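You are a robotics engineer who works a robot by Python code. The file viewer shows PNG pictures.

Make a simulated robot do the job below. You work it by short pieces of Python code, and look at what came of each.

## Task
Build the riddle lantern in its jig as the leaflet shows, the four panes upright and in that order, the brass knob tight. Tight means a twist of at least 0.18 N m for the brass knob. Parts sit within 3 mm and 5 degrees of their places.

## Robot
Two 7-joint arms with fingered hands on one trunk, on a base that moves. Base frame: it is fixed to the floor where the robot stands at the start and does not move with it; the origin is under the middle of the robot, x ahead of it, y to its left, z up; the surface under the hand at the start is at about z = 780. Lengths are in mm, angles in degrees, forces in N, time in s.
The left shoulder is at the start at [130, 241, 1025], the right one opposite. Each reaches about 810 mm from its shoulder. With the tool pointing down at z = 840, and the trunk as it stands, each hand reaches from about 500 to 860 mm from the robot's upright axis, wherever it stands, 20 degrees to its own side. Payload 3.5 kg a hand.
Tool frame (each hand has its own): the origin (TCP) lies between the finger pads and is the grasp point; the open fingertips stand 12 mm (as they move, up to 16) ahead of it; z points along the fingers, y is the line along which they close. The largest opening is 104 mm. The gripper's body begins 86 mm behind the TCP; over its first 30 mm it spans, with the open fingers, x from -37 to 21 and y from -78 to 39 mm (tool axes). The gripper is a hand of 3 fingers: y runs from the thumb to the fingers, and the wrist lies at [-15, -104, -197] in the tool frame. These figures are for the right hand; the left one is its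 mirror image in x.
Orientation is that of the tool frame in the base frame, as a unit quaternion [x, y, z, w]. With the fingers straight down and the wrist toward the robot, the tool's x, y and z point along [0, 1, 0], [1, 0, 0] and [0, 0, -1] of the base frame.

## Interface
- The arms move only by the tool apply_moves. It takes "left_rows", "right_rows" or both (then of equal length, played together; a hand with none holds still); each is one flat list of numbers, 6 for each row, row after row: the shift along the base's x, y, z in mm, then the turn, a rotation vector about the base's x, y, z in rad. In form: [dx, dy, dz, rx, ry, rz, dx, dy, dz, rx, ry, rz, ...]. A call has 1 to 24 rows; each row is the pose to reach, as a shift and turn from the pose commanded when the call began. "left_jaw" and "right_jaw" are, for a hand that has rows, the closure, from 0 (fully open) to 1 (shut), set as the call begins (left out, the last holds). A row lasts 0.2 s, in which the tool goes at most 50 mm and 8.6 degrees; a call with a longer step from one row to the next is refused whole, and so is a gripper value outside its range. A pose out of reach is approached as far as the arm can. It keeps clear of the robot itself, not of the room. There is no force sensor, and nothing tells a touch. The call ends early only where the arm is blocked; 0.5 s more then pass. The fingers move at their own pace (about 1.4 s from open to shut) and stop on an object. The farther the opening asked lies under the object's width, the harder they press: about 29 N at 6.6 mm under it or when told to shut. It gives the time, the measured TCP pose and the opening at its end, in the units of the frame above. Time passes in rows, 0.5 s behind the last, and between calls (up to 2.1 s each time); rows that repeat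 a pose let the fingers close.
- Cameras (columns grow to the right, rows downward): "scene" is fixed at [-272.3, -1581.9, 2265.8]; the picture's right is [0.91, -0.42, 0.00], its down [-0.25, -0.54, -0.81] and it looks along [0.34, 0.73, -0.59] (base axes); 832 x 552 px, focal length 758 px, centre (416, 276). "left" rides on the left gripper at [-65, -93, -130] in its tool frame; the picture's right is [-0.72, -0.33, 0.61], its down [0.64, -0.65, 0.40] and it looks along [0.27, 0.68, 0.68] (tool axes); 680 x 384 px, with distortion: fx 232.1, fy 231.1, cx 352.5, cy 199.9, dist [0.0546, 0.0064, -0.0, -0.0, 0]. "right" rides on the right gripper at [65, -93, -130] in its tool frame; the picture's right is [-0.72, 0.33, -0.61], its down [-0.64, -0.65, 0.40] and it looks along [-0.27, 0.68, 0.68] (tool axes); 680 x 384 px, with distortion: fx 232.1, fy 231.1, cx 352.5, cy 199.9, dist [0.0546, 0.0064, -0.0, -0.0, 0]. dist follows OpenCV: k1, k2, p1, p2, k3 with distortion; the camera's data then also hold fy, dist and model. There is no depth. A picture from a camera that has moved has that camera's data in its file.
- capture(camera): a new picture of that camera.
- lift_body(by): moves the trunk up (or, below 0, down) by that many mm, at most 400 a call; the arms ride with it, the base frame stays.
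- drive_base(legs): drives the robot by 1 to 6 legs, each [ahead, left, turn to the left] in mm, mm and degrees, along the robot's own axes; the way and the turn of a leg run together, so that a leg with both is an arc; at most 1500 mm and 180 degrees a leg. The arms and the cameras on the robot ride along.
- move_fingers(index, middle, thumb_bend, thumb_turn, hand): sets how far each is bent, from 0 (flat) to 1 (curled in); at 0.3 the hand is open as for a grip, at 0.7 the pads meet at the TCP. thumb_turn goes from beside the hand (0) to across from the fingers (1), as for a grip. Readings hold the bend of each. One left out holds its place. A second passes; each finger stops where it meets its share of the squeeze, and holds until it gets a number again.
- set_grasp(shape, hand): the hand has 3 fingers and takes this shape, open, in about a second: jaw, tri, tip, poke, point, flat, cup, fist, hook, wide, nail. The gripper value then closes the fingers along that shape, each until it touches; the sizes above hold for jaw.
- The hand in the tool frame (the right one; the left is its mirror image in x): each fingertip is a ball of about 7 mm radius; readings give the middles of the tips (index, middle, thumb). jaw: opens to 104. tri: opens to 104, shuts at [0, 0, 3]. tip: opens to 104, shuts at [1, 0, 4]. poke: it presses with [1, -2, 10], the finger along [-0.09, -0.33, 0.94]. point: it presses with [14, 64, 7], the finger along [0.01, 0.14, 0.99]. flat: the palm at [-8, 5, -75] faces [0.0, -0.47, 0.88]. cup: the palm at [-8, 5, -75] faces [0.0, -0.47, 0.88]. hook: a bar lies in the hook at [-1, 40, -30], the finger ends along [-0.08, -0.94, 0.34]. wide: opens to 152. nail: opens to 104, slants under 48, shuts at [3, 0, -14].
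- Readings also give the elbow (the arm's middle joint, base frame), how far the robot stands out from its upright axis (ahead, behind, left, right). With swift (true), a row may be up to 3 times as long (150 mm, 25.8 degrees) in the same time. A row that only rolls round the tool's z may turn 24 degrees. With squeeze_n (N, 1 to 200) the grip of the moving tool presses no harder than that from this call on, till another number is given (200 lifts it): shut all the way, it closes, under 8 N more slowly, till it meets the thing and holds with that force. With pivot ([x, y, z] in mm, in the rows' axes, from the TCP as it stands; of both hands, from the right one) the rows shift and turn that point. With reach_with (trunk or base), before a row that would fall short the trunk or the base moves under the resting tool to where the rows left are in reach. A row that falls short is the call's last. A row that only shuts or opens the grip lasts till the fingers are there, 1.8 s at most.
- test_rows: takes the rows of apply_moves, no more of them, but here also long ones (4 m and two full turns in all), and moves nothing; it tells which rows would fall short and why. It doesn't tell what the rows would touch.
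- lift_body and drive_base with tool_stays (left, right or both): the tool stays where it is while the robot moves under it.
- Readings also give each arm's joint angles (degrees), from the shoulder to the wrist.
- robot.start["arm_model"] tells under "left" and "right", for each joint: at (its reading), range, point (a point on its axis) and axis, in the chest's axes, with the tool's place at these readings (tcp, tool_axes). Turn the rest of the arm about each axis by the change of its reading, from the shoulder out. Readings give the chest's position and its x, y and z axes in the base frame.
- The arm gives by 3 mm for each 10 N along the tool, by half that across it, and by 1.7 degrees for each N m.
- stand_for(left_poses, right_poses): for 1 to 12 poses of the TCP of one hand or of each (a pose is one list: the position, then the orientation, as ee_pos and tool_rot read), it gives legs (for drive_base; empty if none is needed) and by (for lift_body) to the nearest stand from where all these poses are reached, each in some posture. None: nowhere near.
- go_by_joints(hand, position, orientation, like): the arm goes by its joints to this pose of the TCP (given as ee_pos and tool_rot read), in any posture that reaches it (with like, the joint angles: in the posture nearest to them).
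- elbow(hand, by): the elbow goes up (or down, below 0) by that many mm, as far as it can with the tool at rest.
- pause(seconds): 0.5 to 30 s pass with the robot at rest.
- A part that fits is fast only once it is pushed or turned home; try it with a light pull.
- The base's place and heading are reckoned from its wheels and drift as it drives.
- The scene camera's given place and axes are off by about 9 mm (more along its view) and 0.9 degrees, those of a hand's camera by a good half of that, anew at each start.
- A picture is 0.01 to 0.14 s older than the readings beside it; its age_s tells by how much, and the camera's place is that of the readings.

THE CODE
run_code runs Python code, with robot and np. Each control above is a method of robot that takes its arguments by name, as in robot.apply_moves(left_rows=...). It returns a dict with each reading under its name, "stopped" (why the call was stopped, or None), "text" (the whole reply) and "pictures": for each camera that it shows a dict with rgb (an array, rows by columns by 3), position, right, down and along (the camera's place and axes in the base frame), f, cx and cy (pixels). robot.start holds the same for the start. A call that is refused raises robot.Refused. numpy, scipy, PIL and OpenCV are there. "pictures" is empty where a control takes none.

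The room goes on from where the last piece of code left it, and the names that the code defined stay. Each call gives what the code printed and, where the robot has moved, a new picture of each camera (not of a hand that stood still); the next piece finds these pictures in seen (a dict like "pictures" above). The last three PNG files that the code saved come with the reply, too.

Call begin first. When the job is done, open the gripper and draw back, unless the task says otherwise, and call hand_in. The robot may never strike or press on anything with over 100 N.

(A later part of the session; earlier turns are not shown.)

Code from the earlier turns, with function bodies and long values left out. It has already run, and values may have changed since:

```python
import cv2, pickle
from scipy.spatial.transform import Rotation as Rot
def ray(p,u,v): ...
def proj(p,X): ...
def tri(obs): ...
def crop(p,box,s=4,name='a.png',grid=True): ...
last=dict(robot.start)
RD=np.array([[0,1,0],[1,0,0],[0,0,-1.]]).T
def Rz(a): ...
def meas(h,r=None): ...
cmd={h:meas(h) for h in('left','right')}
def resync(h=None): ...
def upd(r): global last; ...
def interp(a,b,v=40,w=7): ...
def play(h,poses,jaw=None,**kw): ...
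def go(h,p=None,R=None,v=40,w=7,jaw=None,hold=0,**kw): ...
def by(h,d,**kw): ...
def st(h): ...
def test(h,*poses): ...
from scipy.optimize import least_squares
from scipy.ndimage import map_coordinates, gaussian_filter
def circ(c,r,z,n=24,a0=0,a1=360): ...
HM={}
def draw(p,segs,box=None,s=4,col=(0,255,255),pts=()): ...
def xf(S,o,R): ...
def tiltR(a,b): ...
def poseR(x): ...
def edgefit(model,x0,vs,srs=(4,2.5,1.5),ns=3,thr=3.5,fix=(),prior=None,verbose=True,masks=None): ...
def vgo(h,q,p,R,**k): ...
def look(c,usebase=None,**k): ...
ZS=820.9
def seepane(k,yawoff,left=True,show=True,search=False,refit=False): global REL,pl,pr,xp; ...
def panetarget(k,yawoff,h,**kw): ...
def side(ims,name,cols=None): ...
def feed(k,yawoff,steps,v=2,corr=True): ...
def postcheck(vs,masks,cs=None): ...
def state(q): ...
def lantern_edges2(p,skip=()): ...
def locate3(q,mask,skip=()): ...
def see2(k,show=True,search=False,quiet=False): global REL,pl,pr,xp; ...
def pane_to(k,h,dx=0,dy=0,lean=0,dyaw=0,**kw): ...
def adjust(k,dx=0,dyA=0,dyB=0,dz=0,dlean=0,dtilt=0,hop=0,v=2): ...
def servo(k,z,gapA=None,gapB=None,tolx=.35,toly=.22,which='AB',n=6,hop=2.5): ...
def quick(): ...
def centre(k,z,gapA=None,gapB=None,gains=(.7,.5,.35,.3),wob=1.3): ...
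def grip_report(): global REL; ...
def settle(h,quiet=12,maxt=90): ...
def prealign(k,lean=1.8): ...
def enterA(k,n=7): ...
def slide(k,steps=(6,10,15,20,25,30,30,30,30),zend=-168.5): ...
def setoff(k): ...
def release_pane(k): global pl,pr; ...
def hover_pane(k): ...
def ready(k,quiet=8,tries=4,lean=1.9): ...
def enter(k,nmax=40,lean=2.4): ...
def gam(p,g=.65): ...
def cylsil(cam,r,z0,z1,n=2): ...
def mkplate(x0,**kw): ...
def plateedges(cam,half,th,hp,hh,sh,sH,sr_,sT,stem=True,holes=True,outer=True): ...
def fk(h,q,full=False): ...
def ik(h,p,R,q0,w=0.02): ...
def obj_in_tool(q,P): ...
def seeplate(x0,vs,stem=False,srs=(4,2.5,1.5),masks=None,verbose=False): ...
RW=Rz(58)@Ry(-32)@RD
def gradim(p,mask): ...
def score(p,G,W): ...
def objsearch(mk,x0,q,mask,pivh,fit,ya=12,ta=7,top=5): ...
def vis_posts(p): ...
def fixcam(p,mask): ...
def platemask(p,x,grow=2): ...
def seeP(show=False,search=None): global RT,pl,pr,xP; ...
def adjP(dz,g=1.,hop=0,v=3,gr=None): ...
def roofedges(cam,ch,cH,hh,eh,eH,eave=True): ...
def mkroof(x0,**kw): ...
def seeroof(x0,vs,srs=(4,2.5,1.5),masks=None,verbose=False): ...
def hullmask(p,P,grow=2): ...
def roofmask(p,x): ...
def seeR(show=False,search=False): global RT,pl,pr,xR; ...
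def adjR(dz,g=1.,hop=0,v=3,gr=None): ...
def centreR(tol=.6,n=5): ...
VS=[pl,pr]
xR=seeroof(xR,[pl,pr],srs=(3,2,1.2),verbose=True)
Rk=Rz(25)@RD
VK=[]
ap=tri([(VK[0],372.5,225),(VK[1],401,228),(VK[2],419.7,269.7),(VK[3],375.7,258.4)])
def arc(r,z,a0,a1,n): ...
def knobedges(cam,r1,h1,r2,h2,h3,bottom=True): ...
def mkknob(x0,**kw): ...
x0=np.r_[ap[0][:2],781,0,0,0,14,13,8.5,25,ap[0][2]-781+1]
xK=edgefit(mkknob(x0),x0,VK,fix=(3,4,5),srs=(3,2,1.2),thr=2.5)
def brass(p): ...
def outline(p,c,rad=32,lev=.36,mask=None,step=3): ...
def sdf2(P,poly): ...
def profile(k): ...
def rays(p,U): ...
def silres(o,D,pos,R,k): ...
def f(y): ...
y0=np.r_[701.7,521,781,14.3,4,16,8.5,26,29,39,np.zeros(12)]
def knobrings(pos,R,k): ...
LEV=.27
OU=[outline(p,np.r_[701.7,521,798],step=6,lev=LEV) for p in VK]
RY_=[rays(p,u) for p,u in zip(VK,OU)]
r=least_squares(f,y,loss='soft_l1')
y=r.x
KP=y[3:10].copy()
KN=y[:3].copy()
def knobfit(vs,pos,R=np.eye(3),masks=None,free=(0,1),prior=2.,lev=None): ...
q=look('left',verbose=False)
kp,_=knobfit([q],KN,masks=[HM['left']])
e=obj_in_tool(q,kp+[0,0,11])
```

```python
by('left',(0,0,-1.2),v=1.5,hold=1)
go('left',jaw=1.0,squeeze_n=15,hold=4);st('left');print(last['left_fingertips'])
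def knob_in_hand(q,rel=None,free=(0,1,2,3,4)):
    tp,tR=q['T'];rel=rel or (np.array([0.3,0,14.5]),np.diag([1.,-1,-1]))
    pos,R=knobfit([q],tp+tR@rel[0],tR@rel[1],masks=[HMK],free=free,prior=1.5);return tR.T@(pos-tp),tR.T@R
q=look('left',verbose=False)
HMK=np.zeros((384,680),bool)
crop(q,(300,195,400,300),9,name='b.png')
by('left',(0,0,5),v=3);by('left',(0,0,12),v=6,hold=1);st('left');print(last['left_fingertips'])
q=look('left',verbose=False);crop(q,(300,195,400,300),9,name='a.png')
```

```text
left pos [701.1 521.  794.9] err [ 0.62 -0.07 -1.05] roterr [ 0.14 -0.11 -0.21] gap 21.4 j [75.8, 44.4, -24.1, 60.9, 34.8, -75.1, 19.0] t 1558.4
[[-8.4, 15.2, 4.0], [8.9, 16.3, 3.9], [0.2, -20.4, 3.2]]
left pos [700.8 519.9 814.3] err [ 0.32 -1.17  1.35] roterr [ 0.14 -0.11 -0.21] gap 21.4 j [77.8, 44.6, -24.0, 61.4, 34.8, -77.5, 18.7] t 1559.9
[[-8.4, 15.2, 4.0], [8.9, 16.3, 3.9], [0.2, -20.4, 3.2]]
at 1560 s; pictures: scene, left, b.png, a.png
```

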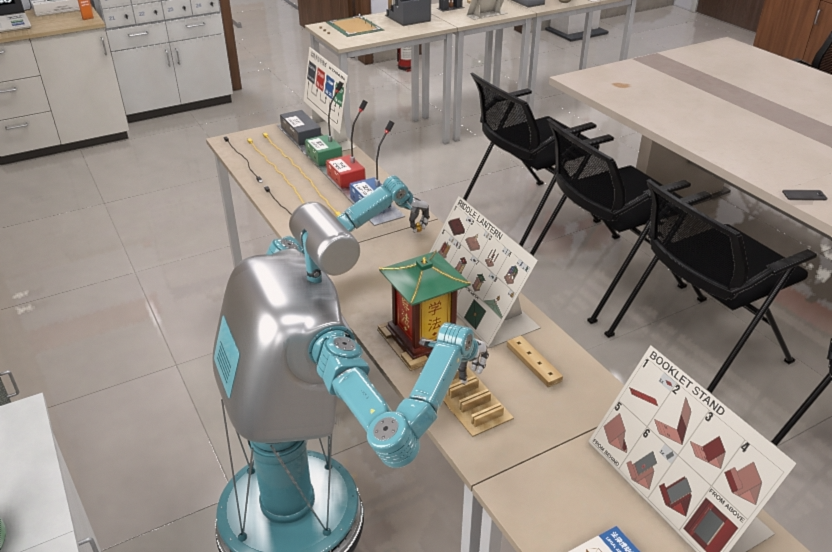

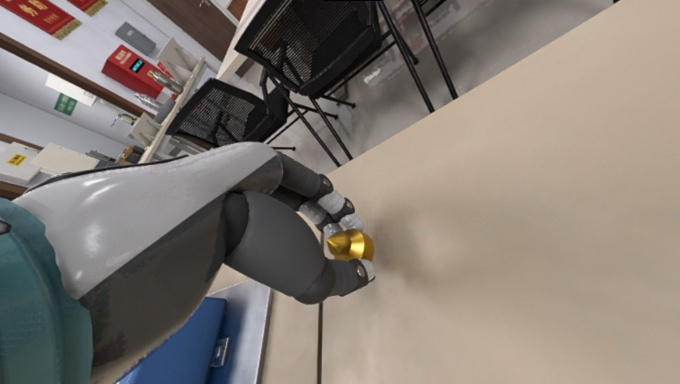

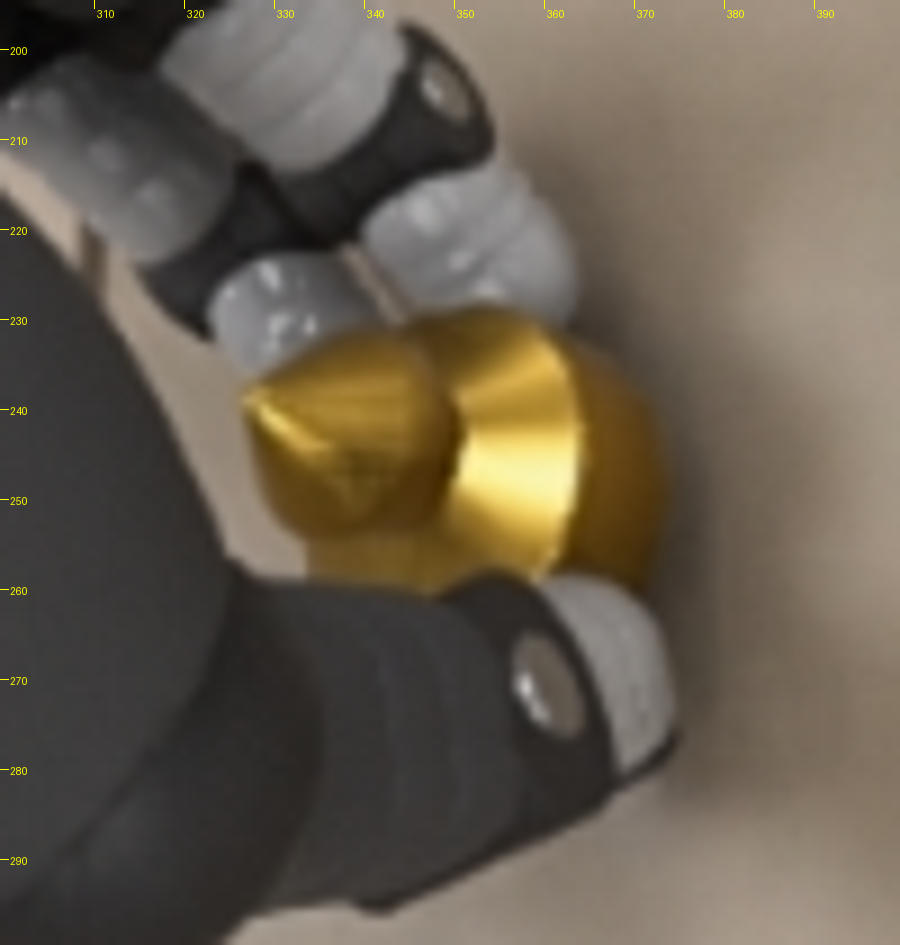

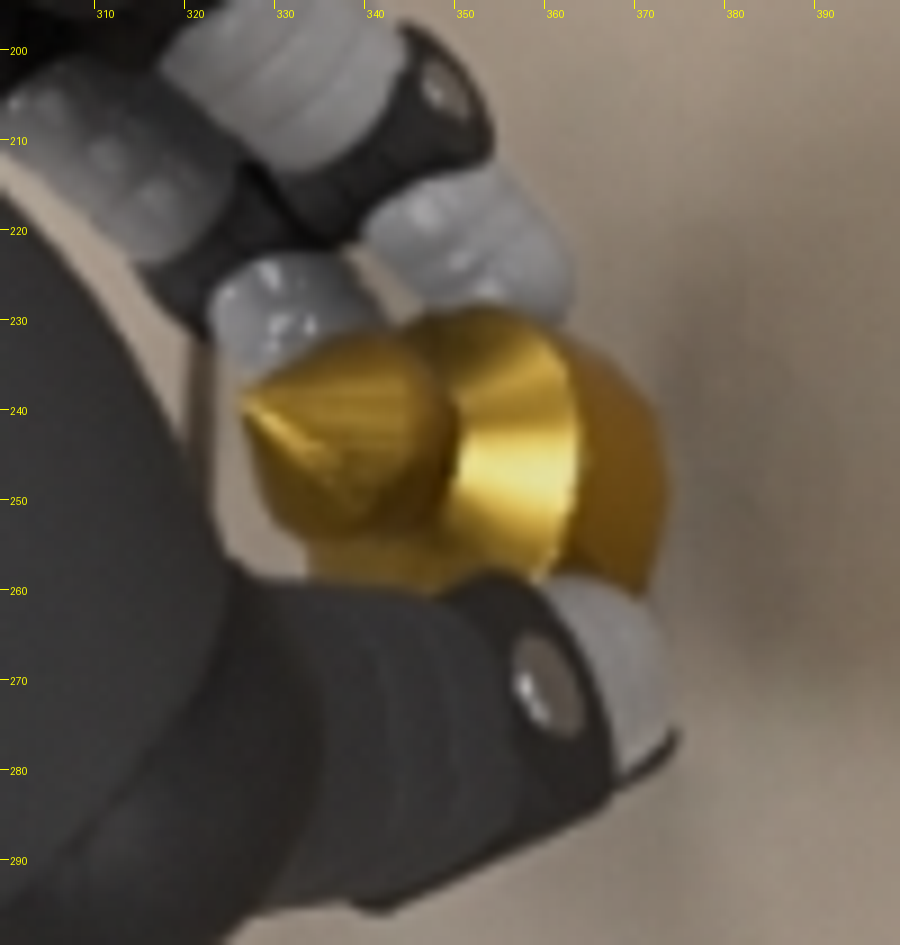

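```python
HMK[256:,:]=True
RK=knob_in_hand(q);print(RK,knobfit.q)
go('left',[690,515,880],v=12);go('left',[560,440,950],Rz(-15)@RD,v=18,hold=1);st('left')
r=upd(robot.lift_body(by=230));resync();print(r['stopped'],last['chest position'],last['stands out']);st('left');st('right')
q=look('left');RK=knob_in_hand(q,RK);print(RK,knobfit.q,last['left_fingertips'])
stud=np.array([472.7,-7.2,1072.8])
for yaw in (30,10,-10,-100,-130,-160,-180):
    print(yaw,np.round(ik('left',np.r_[stud[:2],1085],Rz(yaw)@RD,[85,16,-60,92,85,-85,-10+yaw+85])[0]),round(ik('left',np.r_[stud[:2],1085],Rz(yaw)@RD,[85,16,-60,92,85,-85,-10+yaw+85])[1],1))
```

```text
(array([ 0.36, -1.78, 14.05]), array([[ 1.  ,  0.  ,  0.02],
       [-0.  , -1.  ,  0.  ],
       [ 0.02, -0.  , -1.  ]])) (67, 69)
left pos [561.1 437.9 950. ] err [ 1.1 -2.1  0. ] roterr [ 0.21 -0.27 -0.27] gap 21.4 j [71.6, 61.9, -8.5, 97.0, 72.9, -100.3, -0.3] t 1563.8
None [34.4, -0.7, 1248.8] [619.0, 240.0, 547.0, 596.0]
left pos [ 559.5  439.2 1178.8] err [0. 0. 0.] roterr [0. 0. 0.] gap 21.6 j [72.8, 49.8, -19.1, 76.2, 61.7, -97.6, -9.7] t 1567.3
right pos [ 450.6 -331.1 1149.4] err [0. 0. 0.] roterr [0. 0. 0.] gap 36.3 j [61.9, 71.8, -30.1, 114.4, 87.2, -82.2, 6.9] t 1567.3
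left loc n 83 E [-0.77 -0.63 -0.68] [0.13 0.08 0.01] tool [ 560.55  439.66 1179.1 ] cmd [ 559.5  439.2 1178.8]
(array([ 1.15, -1.27, 14.35]), array([[ 1.  , -0.  ,  0.01],
       [-0.  , -1.  ,  0.01],
       [ 0.01, -0.01, -1.  ]])) (70, 75) [[-8.4, 15.2, 4.0], [9.6, 17.3, 4.1], [-1.0, -20.2, 2.1]]
30 [ 100.    4.  -88.   96.   62. -110.  115.] 0.0
10 [  96.   11.  -84.  104.   55. -103.   97.] 0.0
-10 [ 90.  17. -78. 109.  52. -94.  76.] 0.0
-100 [ 79.  15. -58.  82.  93. -86. -38.] 0.0
-130 [  83.    5.  -58.   61.  100. -102.  -72.] 0.0
-160 [  93.   -7.  -70.   36.  107. -115. -108.] 0.1
-180 [ 108.  -20. -138.   20.  164. -115. -143.] 3.3
at 1567 s; pictures: scene, right, left
```

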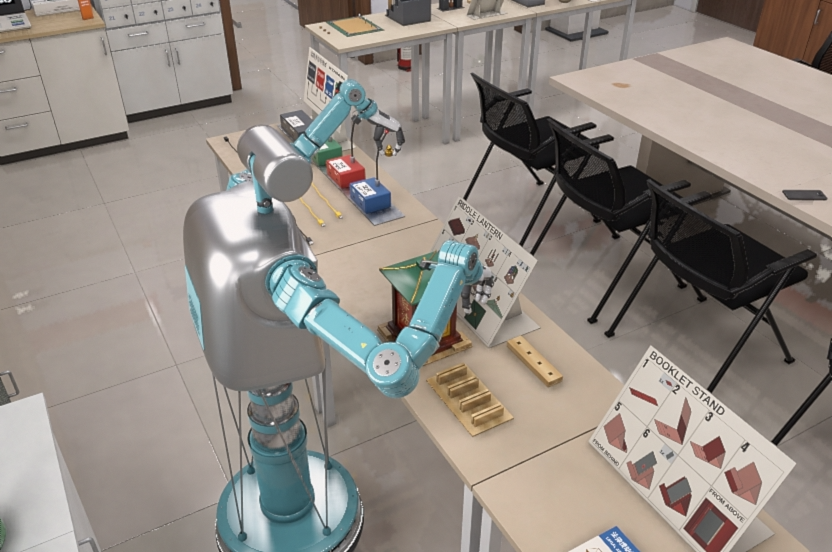

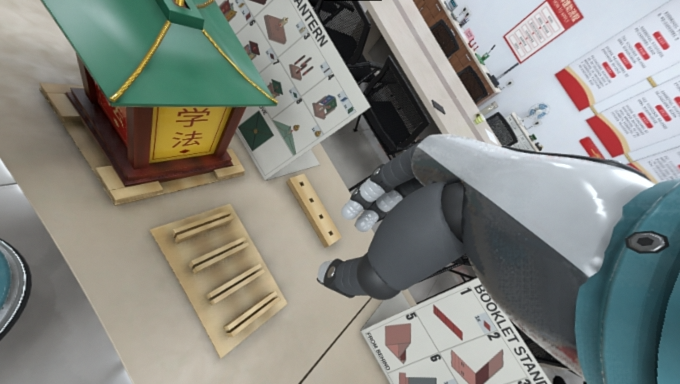

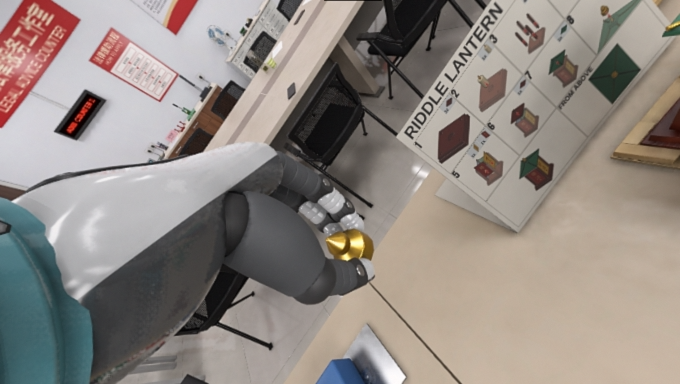

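```python
rr=test('right',([470,-300,1080],RW),([470,-215,1022],RW))
if 'every row' in rr['text']:
    go('right',[470,-300,1080],RW,v=20);go('right',[470,-215,1022],RW,v=15,hold=1);st('right')
pr0=look('right')
R0k=Rz(-10)@RD
rr=test('left',([500,200,1160],R0k),(np.r_[stud[:2],1160],R0k),(np.r_[stud[:2],1087],R0k),(np.r_[stud[:2],1080],Rz(-70)@RD),(np.r_[stud[:2],1073],Rz(-125)@RD),(np.r_[stud[:2],1073],Rz(-70)@RD),(np.r_[stud[:2],1073],R0k))
if 'every row' in rr['text']:
    go('left',[500,200,1160],R0k,v=22);go('left',np.r_[stud[:2],1160],R0k,v=18);go('left',np.r_[stud[:2],1127],v=10,hold=1);st('left');print(last['left_elbow'])
pl=look('left');pr=look('right');RK=knob_in_hand(pl,RK);print(RK,knobfit.q,last['left_fingertips'])
kp=pl['T'][0]+pl['T'][1]@RK[0];kR=pl['T'][1]@RK[1]
side([draw(pr,knobrings(kp,kR,KP)+circ(stud,4,stud[2])+mkroof(xR,eave=False)(xR,pr),s=9),draw(pl,knobrings(kp,kR,KP)+circ(stud,4,stud[2])+mkroof(xR,eave=False)(xR,pl),s=7)],'a.png')
```

```text
every row is in reach
right fingertips at the last pose, as now bent (base frame): [[478.0, -191.0, 1032.0], [491.0, -199.0, 1032.0], [457.0, -233.0, 1005.0]]
right pos [ 469.8 -216.2 1023.1] err [-0.2 -1.2  1.1] roterr [-0.19  0.33  0.34] gap 36.3 j [28.1, 65.2, -29.4, 110.7, 112.6, -36.8, -49.8] t 1571.0
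right loc n 23 E [-0.67 -1.91 -0.3 ] [ 0.01  0.07 -0.04] tool [ 470.32 -217.81 1022.87] cmd [ 470. -215. 1022.]
every row is in reach
left fingertips at the last pose, as now bent (base frame): [[488.0, -18.0, 1070.0], [492.0, -2.0, 1070.0], [454.0, -5.0, 1072.0]]
left pos [ 472.2   -6.8 1127.1] err [-0.5  0.4  0.1] roterr [-0.22  0.26  0.18] gap 20.1 j [89.7, 14.5, -69.3, 107.0, 53.2, -100.8, 71.5] t 1578.2
[350.8, 290.1, 1228.7]
left loc n 19 E [-0.42 -0.54  0.8 ] [-0.02  0.01 -0.05] tool [ 472.23   -6.78 1127.37] cmd [ 472.7   -7.2 1127. ]
right loc n 22 E [-0.76 -1.62 -0.36] [ 0.01  0.07 -0.07] tool [ 470.18 -217.38 1022.61] cmd [ 470. -215. 1022.]
(array([ 1.51, -0.62, 14.95]), array([[ 1.  , -0.  , -0.03],
       [-0.  , -1.  ,  0.01],
       [-0.03, -0.01, -1.  ]])) (64, 72) [[-8.7, 14.2, 4.5], [7.8, 15.4, 3.8], [-1.3, -20.0, 3.6]]
at 1578 s; pictures: scene, right, left, a.png
```

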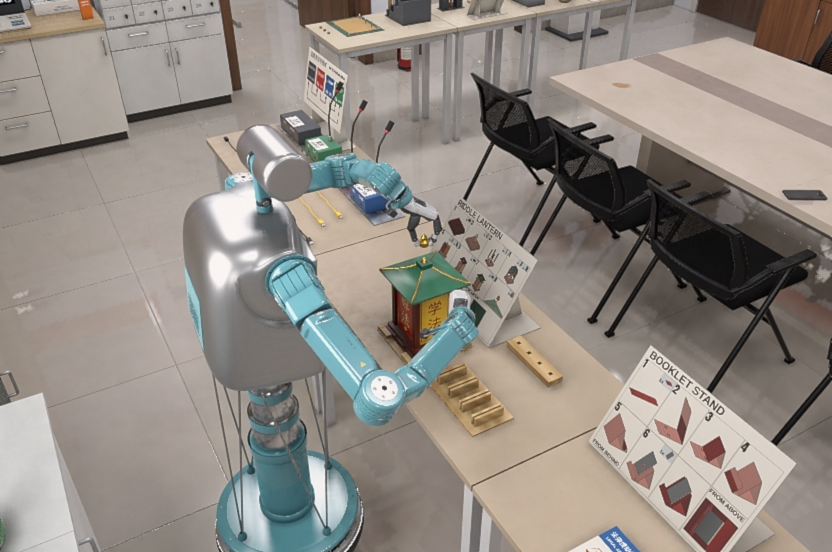

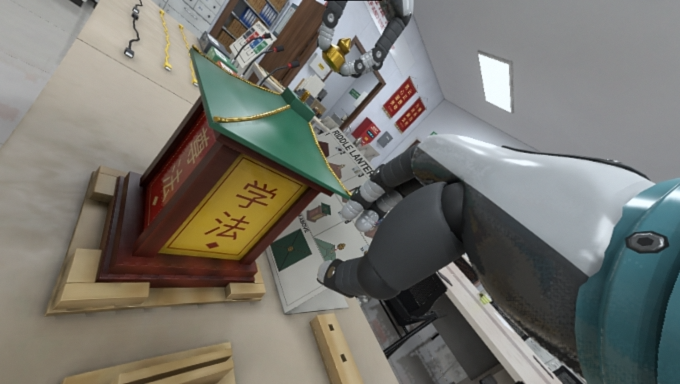

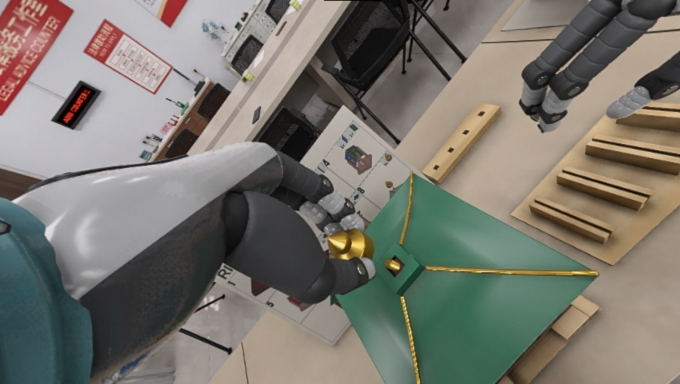

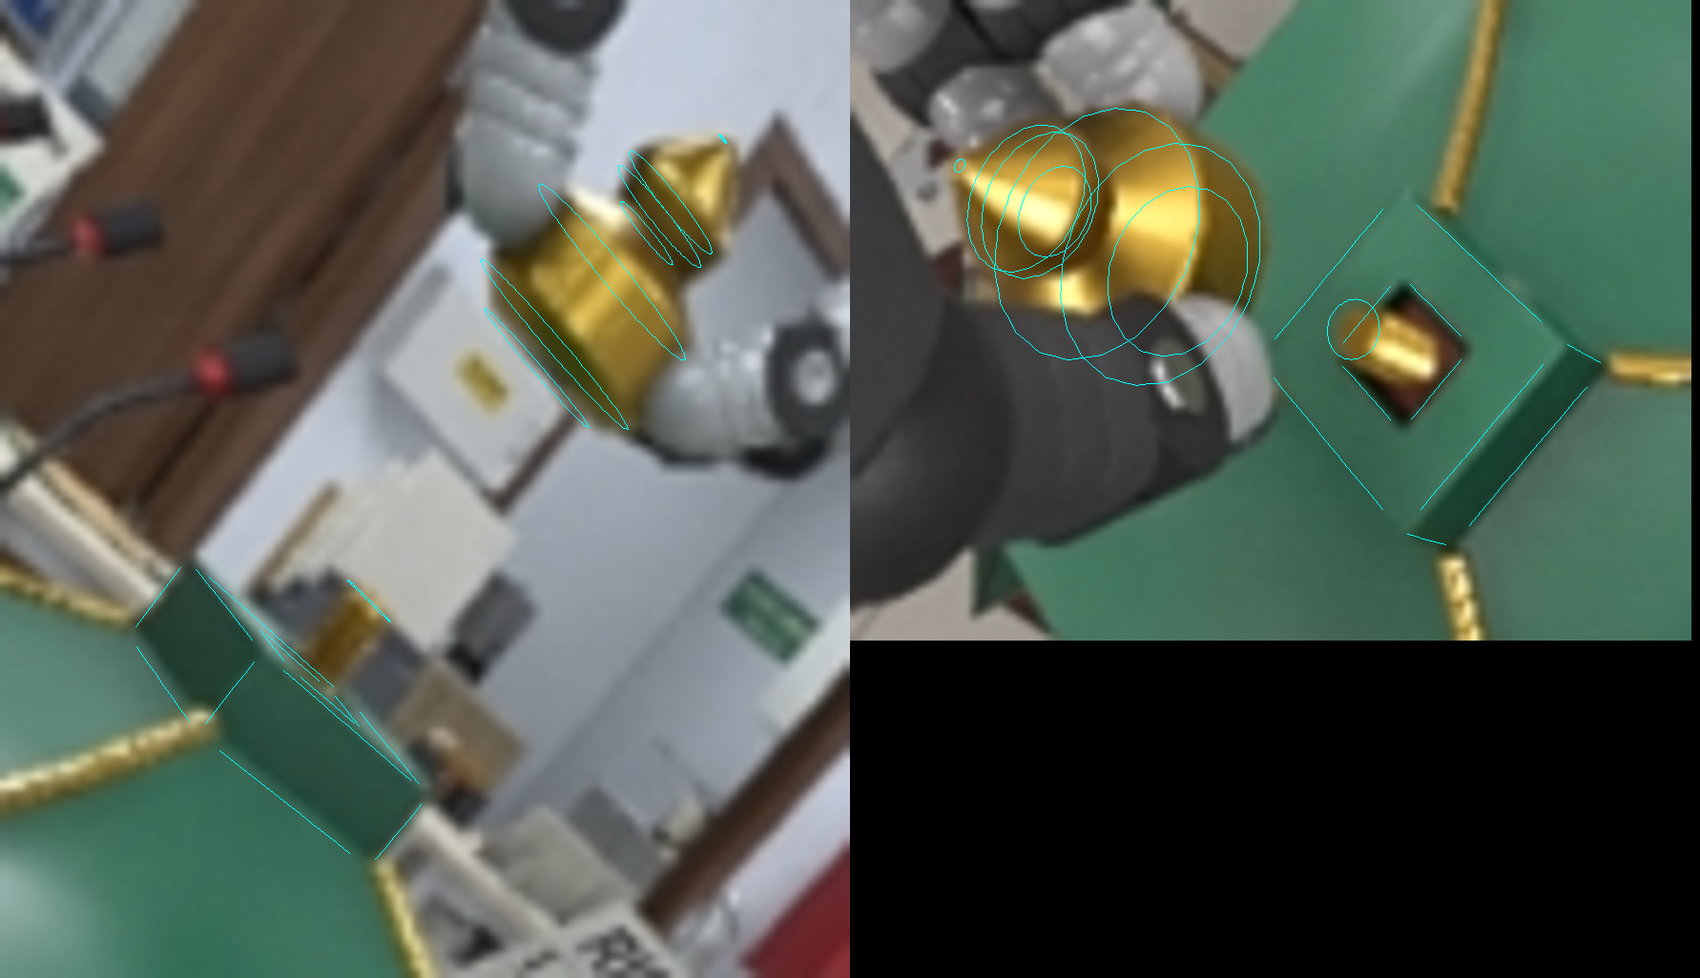

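```python
def handmask(p,T,tips,ref=None,r=9):
    tp,tR=T;m=np.zeros((384,680),np.uint8)
    for t in tips:
        t=np.array(t);s=np.sign(t[1])
        if ref is not None and np.linalg.norm(tp+tR@t-p['position'])>np.linalg.norm(ref-p['position'])+6: continue
        for a in np.linspace(0,1,8):
            P=tp+tR@(t+a*np.array([0,s*22,-30]));u=proj(p,P)[0];rr=np.linalg.norm(proj(p,P+p['right']*(r+2*a))[0]-u);cv2.circle(m,(int(round(u[0])),int(round(u[1]))),int(np.ceil(rr)),1,-1)
    return m>0
def knobmask(p,pos,R):
    return hullmask(p,np.array([a for a,b in knobrings(pos,R,KP)]),2)
def fixroof(p,mask,prior=.8):
    S=mkroof(xR0)(xR0,p)
    if p['cam']=='right': S=S+[(a,b) for a,b in vis_posts(p) if max(a[2],b[2])<ZS+140]
    d=edgefit(lambda x,p:[(a+x,b+x) for a,b in S],np.zeros(3),[p],srs=(2.5,1.5,1.2),thr=2,masks=[mask],prior=[prior]*3,verbose=False)
    q=dict(p);q['position']=p['position']-d;q['T']=(p['T'][0]-d,p['T'][1]);q['d']=d;return q
MLk=HM['left'].copy()
xR0=seeroof(xR,[VS[0],VS[1],pr0,pl],srs=(2,1.2),verbose=True)
va=[fixroof(VS[0],HM['left']),fixroof(VS[1],HM['right']),fixroof(pr0,HM['right']),fixroof(pl,MLk|knobmask(pl,kp,kR))];print([p['d'] for p in va])
def studm(x,p):
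    cam=p['position']-x[:3];S=cylsil(cam,x[3],-9,-1.5,1);az=np.arctan2(cam[1],cam[0])
    if cam[2]>60: S+=arc(x[3]-.3,0,az+np.radians(100),az+np.radians(260),4)
    else: t=np.array([-np.sin(az),np.cos(az),0]);S+=[(t*-2,t*2)]
    return [(a+x[:3],b+x[:3]) for a,b in S]
xs=edgefit(studm,np.r_[stud,4],va,srs=(1.5,1.2),thr=2);stud=xs[:3].copy();print(stud-xR0[:3])
side([draw(gam(p),studm(xs,p),s=14) for p in va],'a.png',cols=4)
```

```text
fit [ 473.15   -6.9  1058.59    4.45    0.11   -0.01   16.74   14.38    7.66   95.92   52.71] n [91, 69, 79, 80] med 0.19 sd [0.05 0.05 0.06 0.04 0.04 0.05]
[array([ 0.24, -0.06, -0.47]), array([-0.21, -0.44,  0.24]), array([-0.4 , -0.87,  0.93]), array([-0.04,  0.01, -0.7 ])]
fit [ 472.83   -7.17 1071.96    3.56] n [16, 7, 9, 16] med 0.15 sd [0.1  0.09 0.18 0.08]
[-0.32 -0.27 13.37]
at 1578 s; pictures: a.png
```

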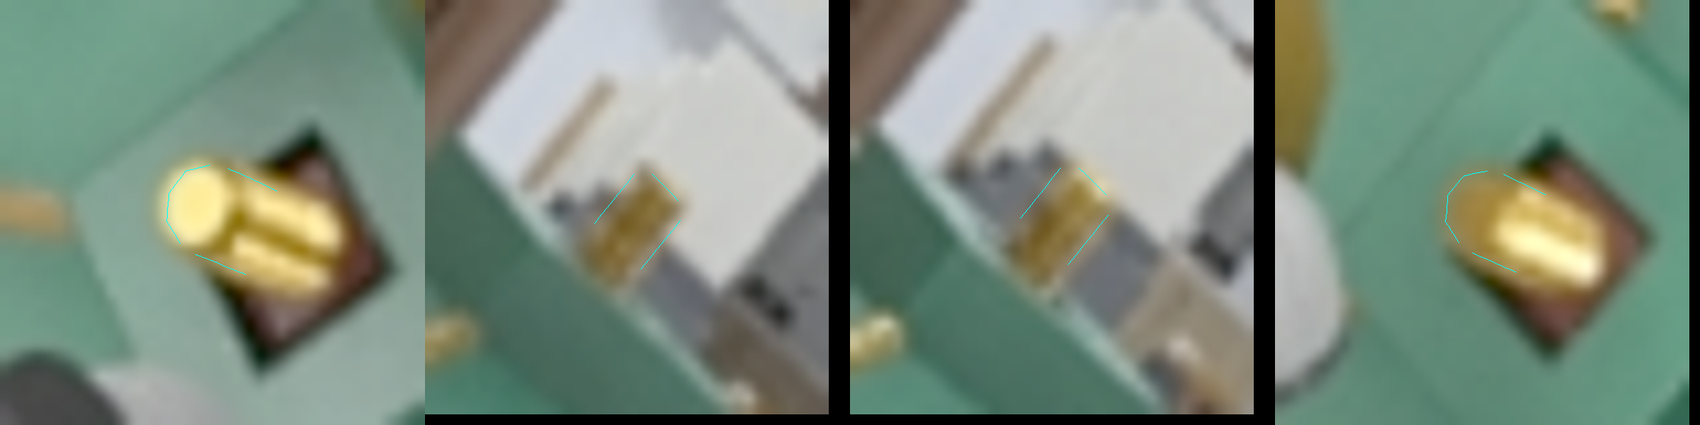

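```python
stud[2]=1072.4
def outline2(p,c,rad=32,lev=.27,mask=None,step=5):
    u=proj(p,c)[0];x0_,y0_=int(u[0])-rad,int(u[1])-rad;B=brass(p)
    yy,xx=np.mgrid[0:2*rad:.25,0:2*rad:.25];b=map_coordinates(B,[yy+y0_,xx+x0_],order=1,mode='nearest')
    m=cv2.morphologyEx((b>lev).astype(np.uint8),cv2.MORPH_CLOSE,np.ones((7,7),np.uint8))
    cs,_=cv2.findContours(m,cv2.RETR_EXTERNAL,cv2.CHAIN_APPROX_NONE)
    if not cs: return np.zeros((0,2))
    c_=np.concatenate([c[::step,0] for c in cs if len(c)>40] or [np.zeros((0,2))])*.25+[x0_,y0_]
    if mask is not None and len(c_): c_=c_[~mask[np.clip(c_[:,1],0,383).astype(int),np.clip(c_[:,0],0,679).astype(int)]]
    return c_
def knobfit2(vs,masks,pos,R,free=(0,1,2,3,4),prior=(1.5,1.5,1,2,2),gate=3):
    pp,Rr=pos,R;pri=np.array(prior,float)[list(free)]
    OO=[(p,outline2(p,pos+R@[0,0,17],mask=m,lev=.27 if p['cam']=='left' else .25,step=5 if p['cam']=='left' else 3)) for p,m in zip(vs,masks)];OO=[rays(p,U) for p,U in OO if len(U)]
    def g(z):
        d=np.zeros(5);d[list(free)]=z;Rr=tiltR(d[3],d[4])@R;return pos+R@[0,0,10]+d[:3]-Rr@[0,0,10],Rr
    z=np.zeros(len(free))
    for gt in (gate,1.3):
        O=[(o,D[np.abs(silres(o,D,*g(z),KP))<gt]) for o,D in OO];O=[(o,D) for o,D in O if len(D)]
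        def f(z):
            pp,Rr=g(z);r=np.concatenate([silres(o,D,pp,Rr,KP) for o,D in O])/.4;return np.r_[np.sign(r)*np.sqrt(np.log1p(r*r)),z/pri]
        z=least_squares(f,z,max_nfev=12,diff_step=None).x
    knobfit2.n=[len(D) for o,D in O];knobfit2.O=O;return g(z)
def seeK(show=False,held=True,quiet=False):
    global pl,pr,kp,kR,RK
    pl=look('left',verbose=False);pr=look('right',verbose=False);tips=last['left_fingertips']
    if held: kp=pl['T'][0]+pl['T'][1]@RK[0];kR=pl['T'][1]@RK[1]
    pl=fixroof(pl,MLk|knobmask(pl,kp,kR)|handmask(pl,pl['T'],tips));hm=handmask(pr,pl['T'],tips)
    pr=fixroof(pr,HM['right']|knobmask(pr,kp,kR)|hm,prior=1.)
    if held: kp=pl['T'][0]+pl['T'][1]@RK[0]
    mL=HMK if held else handmask(pl,pl['T'],tips,kp+[0,0,10])
    kp,kR=knobfit2([pl,pr],[mL,handmask(pr,pl['T'],tips,kp+[0,0,10],r=8)],kp,kR)
    if held: RK=(pl['T'][1].T@(kp-pl['T'][0]),pl['T'][1].T@kR)
    seeK.e=kp-stud;ax=kR[:,2];seeK.t=np.degrees([-ax[1],ax[0]]);seeK.give=pl['T'][0][2]-cmd['left'][0][2];seeK.gap=kp[2]-xR0[2]
    if not quiet: print('off',seeK.e,'gap %.1f'%seeK.gap,'tilt',seeK.t,'in hand',pl['T'][1].T@(kp-pl['T'][0]),'n',knobfit2.n,'give %.1f'%seeK.give,'cam',pl['d'],pr['d'])
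    if show: side([draw(p,knobrings(kp,kR,KP)+circ(stud,3.8,stud[2],n=12)+mkroof(xR0,eave=False)(xR0,p),s=s_,pts=[o+d*100 for d in D[::2]]) for p,s_,(o,D) in zip((pl,pr),(9,12),knobfit2.O)],'b.png')
def adjK(dz,g=1.,hop=0,v=3,gr=None):
    gr=g if gr is None else gr
    dR=Rot.from_rotvec(-np.radians(np.r_[seeK.t,0])*gr).as_matrix();tp=pl['T'][0];d=np.r_[-seeK.e[:2]*g,dz]+(kp+dR@(tp-kp)-tp)
    a=cmd['left'];b=(a[0]+d,dR@a[1])
    if hop: mid=(b[0]+[0,0,hop-min(dz,0)],b[1]);path=interp(a,mid,3,2)+interp(mid,b,v,2)
    else: path=interp(a,b,v,2)
    return play('left',path+[b])
seeK();adjK(15-seeK.e[2],g=.8,gr=.5,v=6);seeK();adjK(4-seeK.e[2],g=.7,gr=.4,v=4);seeK(show=True);print(last['left_fingertips'])
```

```text
off [-1.42  1.91 41.6 ] gap 55.4 tilt [ 2.38 -0.25] in hand [ 1.46 -1.06 14.02] n [64, 49] give 1.0 cam [-0.04  0.03 -0.67] [-0.28 -0.84  0.93]
off [ 0.48  0.42 15.  ] gap 28.8 tilt [ 0.65 -0.03] in hand [ 1.82 -1.44 14.14] n [62, 48] give 1.1 cam [-0.37  0.22 -0.61] [-0.27 -0.81  0.93]
off [-0.22  1.53  4.81] gap 18.6 tilt [-0.    1.74] in hand [ 1.5  -1.92 14.1 ] n [57, 59] give 1.9 cam [-0.34  0.09 -0.7 ] [-0.3  -0.91  0.97]
[[-8.7, 14.2, 4.5], [8.0, 17.4, 4.4], [-0.3, -20.0, 2.2]]
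at 1581 s; pictures: scene, left, b.png
```

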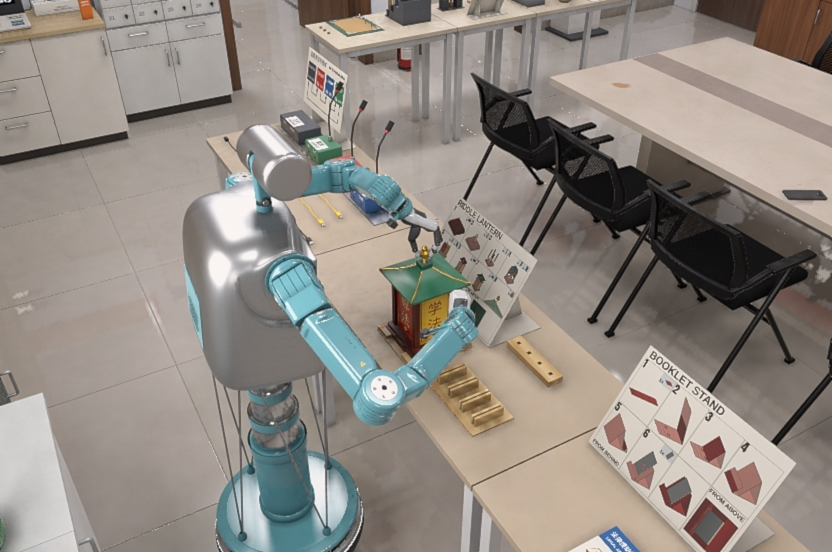

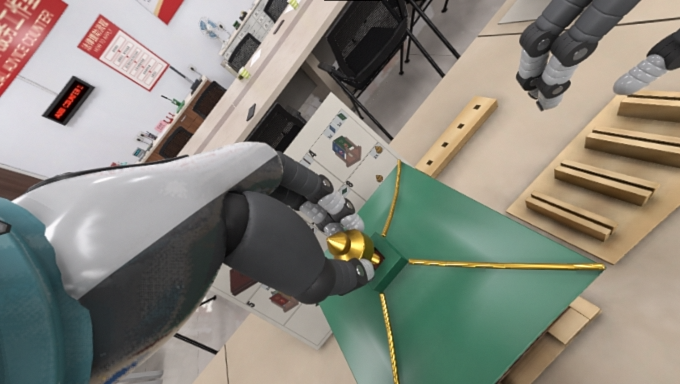

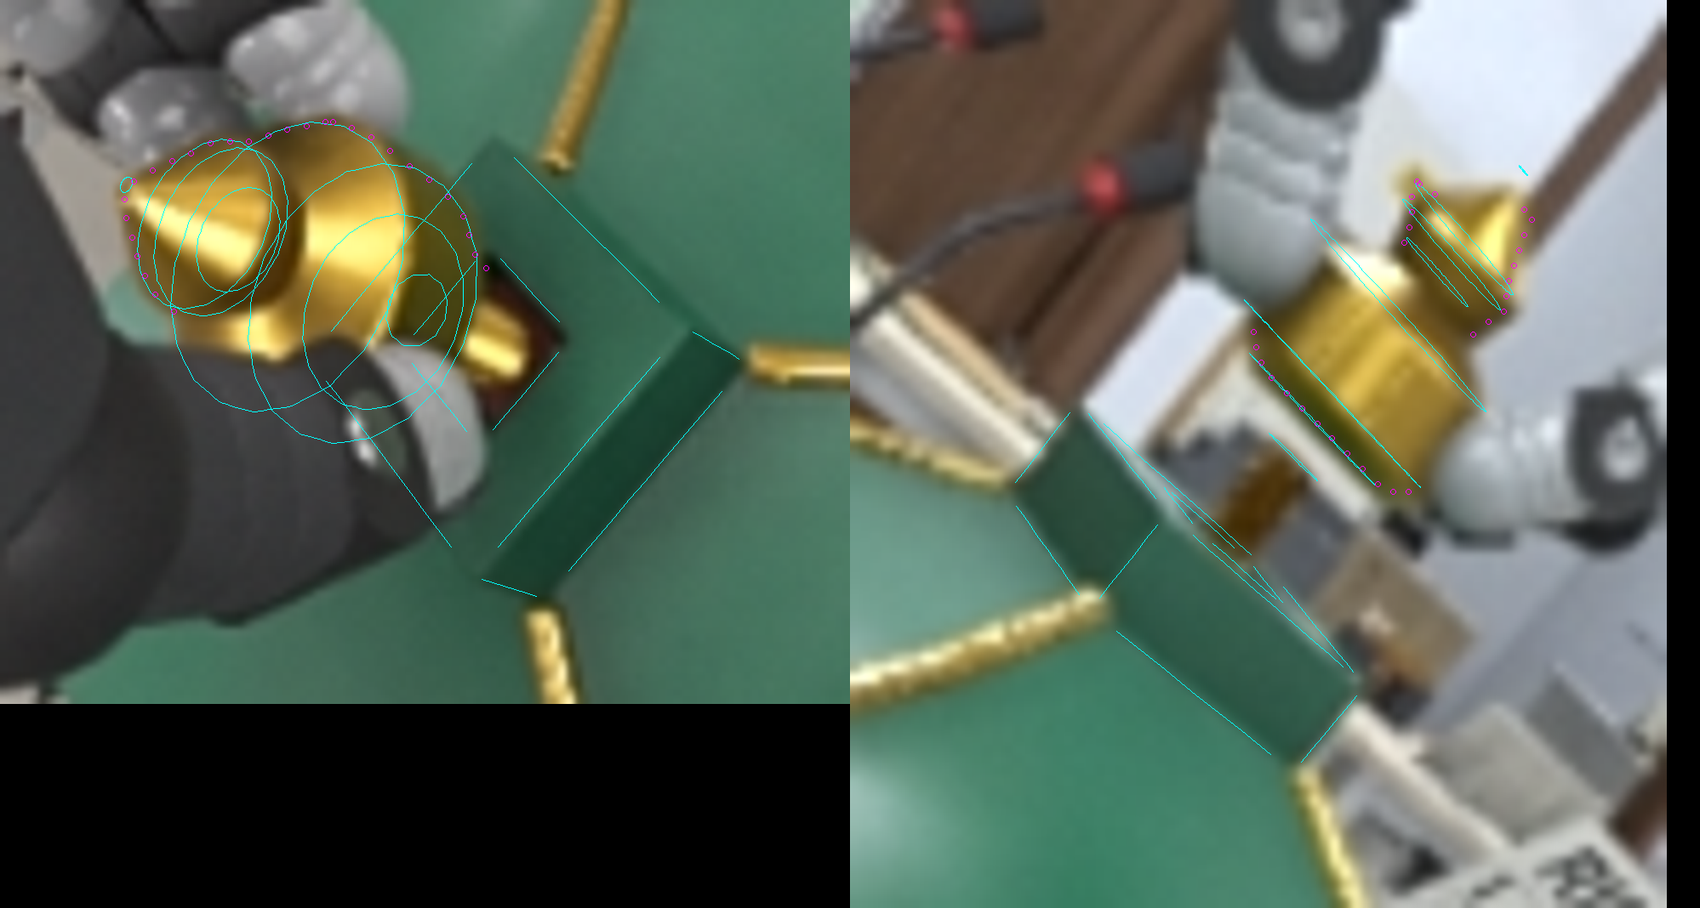

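```python
for i in range(6):
    if np.abs(seeK.e[:2]).max()<.5 and seeK.e[2]<3.6: break
    ez=2.5-seeK.e[2];adjK(ez if abs(ez)>1.2 else 0,g=.6,gr=.25,hop=1.3);seeK()
g0=seeK.give
for i in range(10):
    z0=seeK.gap;adjK(-1.8,g=.4,gr=.15,v=1.8);seeK()
    if seeK.give>2.6 or RK[0][2]<12.6: print('contact');break
seeK(show=True);print(last['left_fingertips'],last['clock'])
```

```text
off [-1.35 -1.8   2.91] gap 16.7 tilt [0.19 1.  ] in hand [ 1.33 -2.24 13.66] n [61, 55] give 1.9 cam [ 0.28 -0.19 -0.26] [-0.22 -0.68  0.9 ]
off [ 0.01 -0.06  3.51] gap 17.3 tilt [0.49 0.76] in hand [ 1.41 -2.34 13.56] n [59, 55] give 2.4 cam [ 0.13 -0.08 -0.26] [-0.23 -0.72  0.93]
off [0.11 0.45 0.22] gap 14.0 tilt [0.62 1.47] in hand [ 1.68 -1.44 14.64] n [59, 54] give 2.0 cam [ 0.39  0.05 -0.16] [ 0.2  -0.6   1.01]
off [-0.06  0.15 -2.12] gap 11.7 tilt [-0.27  1.75] in hand [ 1.94 -1.41 15.23] n [60, 59] give 2.0 cam [ 0.77 -0.64 -0.14] [ 0.36 -0.62  1.17]
off [ 0.55  0.33 -5.34] gap 8.5 tilt [-0.81  2.78] in hand [ 2.39 -0.78 16.46] n [60, 57] give 1.8 cam [ 0.87 -1.16 -0.39] [ 0.53 -0.35  1.27]
off [ 0.7   0.42 -7.13] gap 6.7 tilt [-0.8   2.23] in hand [ 2.27 -0.82 16.32] n [60, 56] give 1.7 cam [ 1.18 -0.86 -0.13] [1.2  0.37 1.19]
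off [  0.31   0.8  -10.13] gap 3.7 tilt [0.65 3.32] in hand [ 2.55 -0.89 16.51] n [62, 55] give 0.7 cam [ 1.71 -0.86 -0.29] [1.53 0.87 1.39]
off [  0.41   0.82 -10.14] gap 3.7 tilt [0.74 1.83] in hand [ 2.61 -0.91 16.13] n [63, 56] give 2.1 cam [ 0.65 -1.01  0.02] [ 0.48 -0.57  1.05]
off [  0.24   0.55 -10.03] gap 3.8 tilt [0.32 1.95] in hand [ 2.43 -1.09 15.72] n [64, 56] give 3.6 cam [ 0.83 -1.31 -0.08] [ 0.53 -0.6   0.96]
contact
off [ 0.24  0.56 -9.98] gap 3.8 tilt [0.38 1.88] in hand [ 2.44 -1.09 15.66] n [63, 56] give 3.6 cam [ 0.81 -1.29 -0.08] [ 0.5  -0.61  0.97]
[[-8.5, 14.5, 3.9], [8.2, 15.6, 4.0], [-0.6, -20.0, 2.7]] 1587.7
at 1588 s; pictures: scene, left, b.png
```

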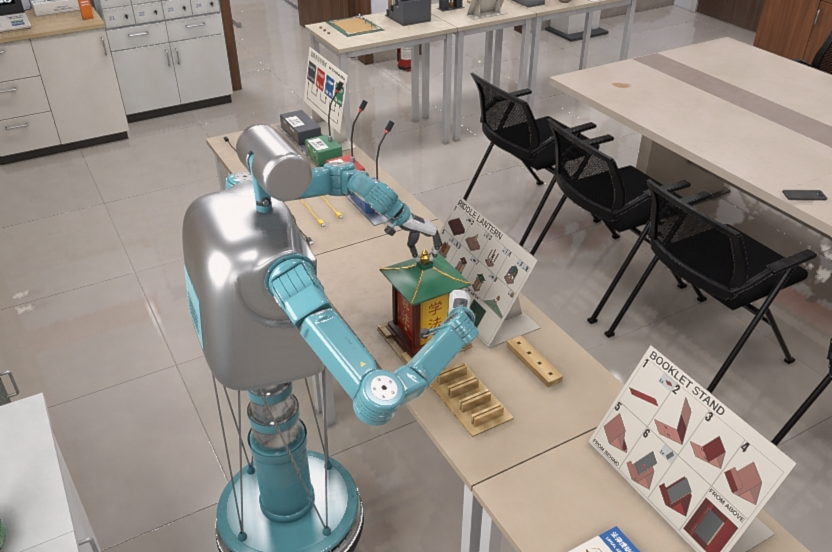

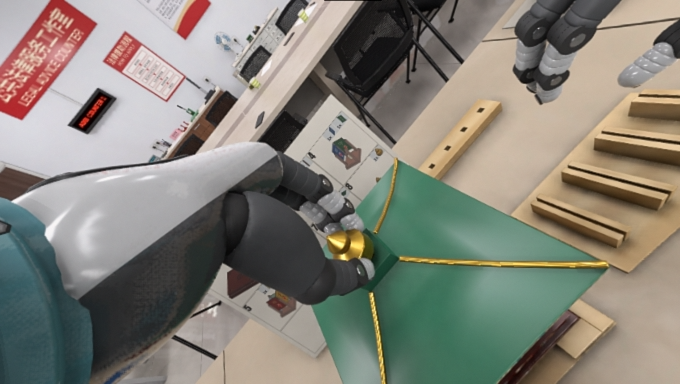

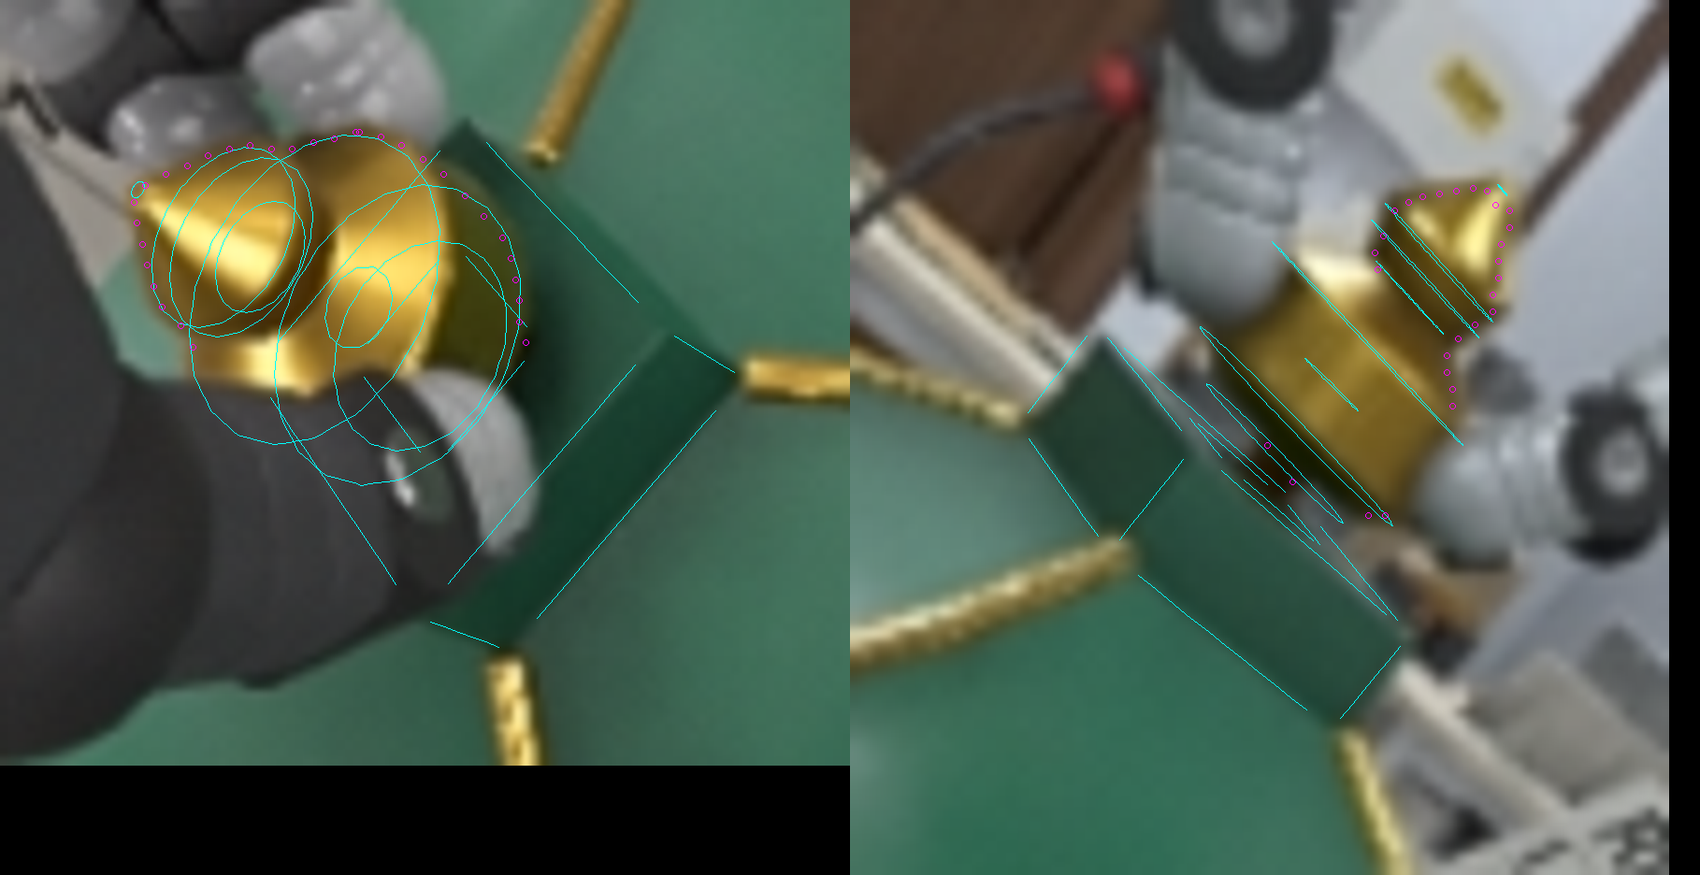

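```python
def yawof(R): return np.degrees(np.arctan2(R[1,1],R[0,1]))
def roofstate(p,mask):
    S=mkroof(xR0)(xR0,p);c=xR0[:3]
    def m(x,p): R=Rz(x[3]);return [(c+R@(a-c)+x[:3],c+R@(b-c)+x[:3]) for a,b in S]
    return edgefit(m,np.zeros(4),[p],srs=(3,2,1.2),thr=2,masks=[mask],prior=[2,1,1,2],verbose=False)
def unfix(p): q=dict(p);q['position']=p['position']+p['d'];return q
RS0=roofstate(pr0,HM['right']);print('rest',RS0)
LOG=[]
def report(held=True,show=False):
    seeK(show=show,held=held,quiet=True);tips=last['left_fingertips']
    rs=roofstate(unfix(pr),HM['right']|knobmask(pr,kp,kR)|handmask(pr,pl['T'],tips))-RS0;report.rs=rs
    ye=np.degrees(Rot.from_matrix(meas('left')[1]@cmd['left'][1].T).as_rotvec())[2]
    ye2=np.degrees(Rot.from_matrix(pl['T'][1]@cmd['left'][1].T).as_rotvec())[2]
    LOG.append((yawof(cmd['left'][1]),seeK.gap,ye,rs[3],held));report.ye=ye
    print('yaw %.0f gap %.2f'%(yawof(cmd['left'][1]),seeK.gap),'off',seeK.e[:2],'tilt',np.round(seeK.t,1),'in hand',np.round(pl['T'][1].T@(kp-pl['T'][0]),1),'give %.1f'%seeK.give,'roof',rs,'yawerr %.2f %.2f'%(ye,ye2),knobfit2.n)
def turn(da,dz=0,dxy=(0,0),w=4):
    a=cmd['left'];c=a[0]+(kp-pl['T'][0]);n=max(1,int(np.ceil(abs(da)/w)));path=[]
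    for i in range(1,n+1):
        R=Rz(da*i/n);path.append((c+R@(a[0]-c)+np.r_[dxy,dz]*i/n,R@a[1]))
    return play('left',path+[path[-1]])
report()
while yawof(cmd['left'][1])>-112:
    turn(-14,dz=np.clip((seeK.give-2.6)*.6,-1,1),dxy=-np.clip(report.rs[:2]*.6,-1,1));report()
    if abs(report.rs[3])>1.2 or np.abs(report.rs[:3]).max()>3.5 or last['stopped']: print('stop');break
seeK(show=True,quiet=True);print(last['left_fingertips'],last['clock'])
```

```text
rest [-0.13 -1.46  0.79  0.09]
yaw -10 gap 3.83 off [0.1  0.57] tilt [0.5 2.2] in hand [ 2.4 -1.2 15.7] give 3.6 roof [ 0.99 -0.96  0.03 -0.19] yawerr 0.05 0.13 [64, 57]
yaw -24 gap 3.82 off [0.81 0.64] tilt [-0.   0.9] in hand [ 2.5 -0.4 15.8] give 3.1 roof [ 0.82 -0.45  0.05 -0.24] yawerr -0.05 0.01 [63, 58]
yaw -38 gap 4.19 off [1.31 0.21] tilt [-0.2 -1. ] in hand [ 2.8  0.5 15.8] give 3.1 roof [ 0.13 -0.22  0.1  -0.32] yawerr 0.24 0.23 [65, 58]
yaw -52 gap 4.31 off [1.07 0.48] tilt [-0.1 -1. ] in hand [ 3.   0.5 15.8] give 2.9 roof [-0.4  -0.08  0.22 -0.48] yawerr 0.46 0.36 [62, 57]
yaw -66 gap 3.93 off [1.27 0.08] tilt [ 0.7 -1.5] in hand [ 2.9 -0.2 15.6] give 2.1 roof [ 0.46  0.41  0.05 -0.56] yawerr 0.05 0.09 [64, 50]
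yaw -80 gap 3.67 off [ 1.4  -0.49] tilt [ 0.5 -1.1] in hand [ 3.   0.1 15.9] give 2.5 roof [ 0.7   0.37  0.03 -0.66] yawerr 0.02 0.10 [64, 26]
yaw -94 gap 3.29 off [ 0.82 -1.5 ] tilt [ 0.5 -0.6] in hand [ 2.9  0.2 15.9] give 2.1 roof [ 0.27  0.59  0.07 -0.6 ] yawerr 0.14 0.16 [64, 6]
yaw -108 gap 3.89 off [ 0.48 -0.54] tilt [ 1.1 -0.1] in hand [ 2.3 -0.7 15.2] give 2.4 roof [ 0.24  0.28  0.1  -0.6 ] yawerr 0.07 -0.09 [64, 5]
yaw -122 gap 4.75 off [0.6  0.46] tilt [ 1.6 -0.4] in hand [ 2.  -1.4 14.5] give 2.6 roof [ 0.6   0.5   0.04 -0.6 ] yawerr 0.21 0.26 [62, 7]
[[-8.5, 14.5, 3.9], [9.7, 15.6, 3.7], [-1.6, -21.1, 1.9]] 1596.7
at 1597 s; pictures: scene, left, b.png
```

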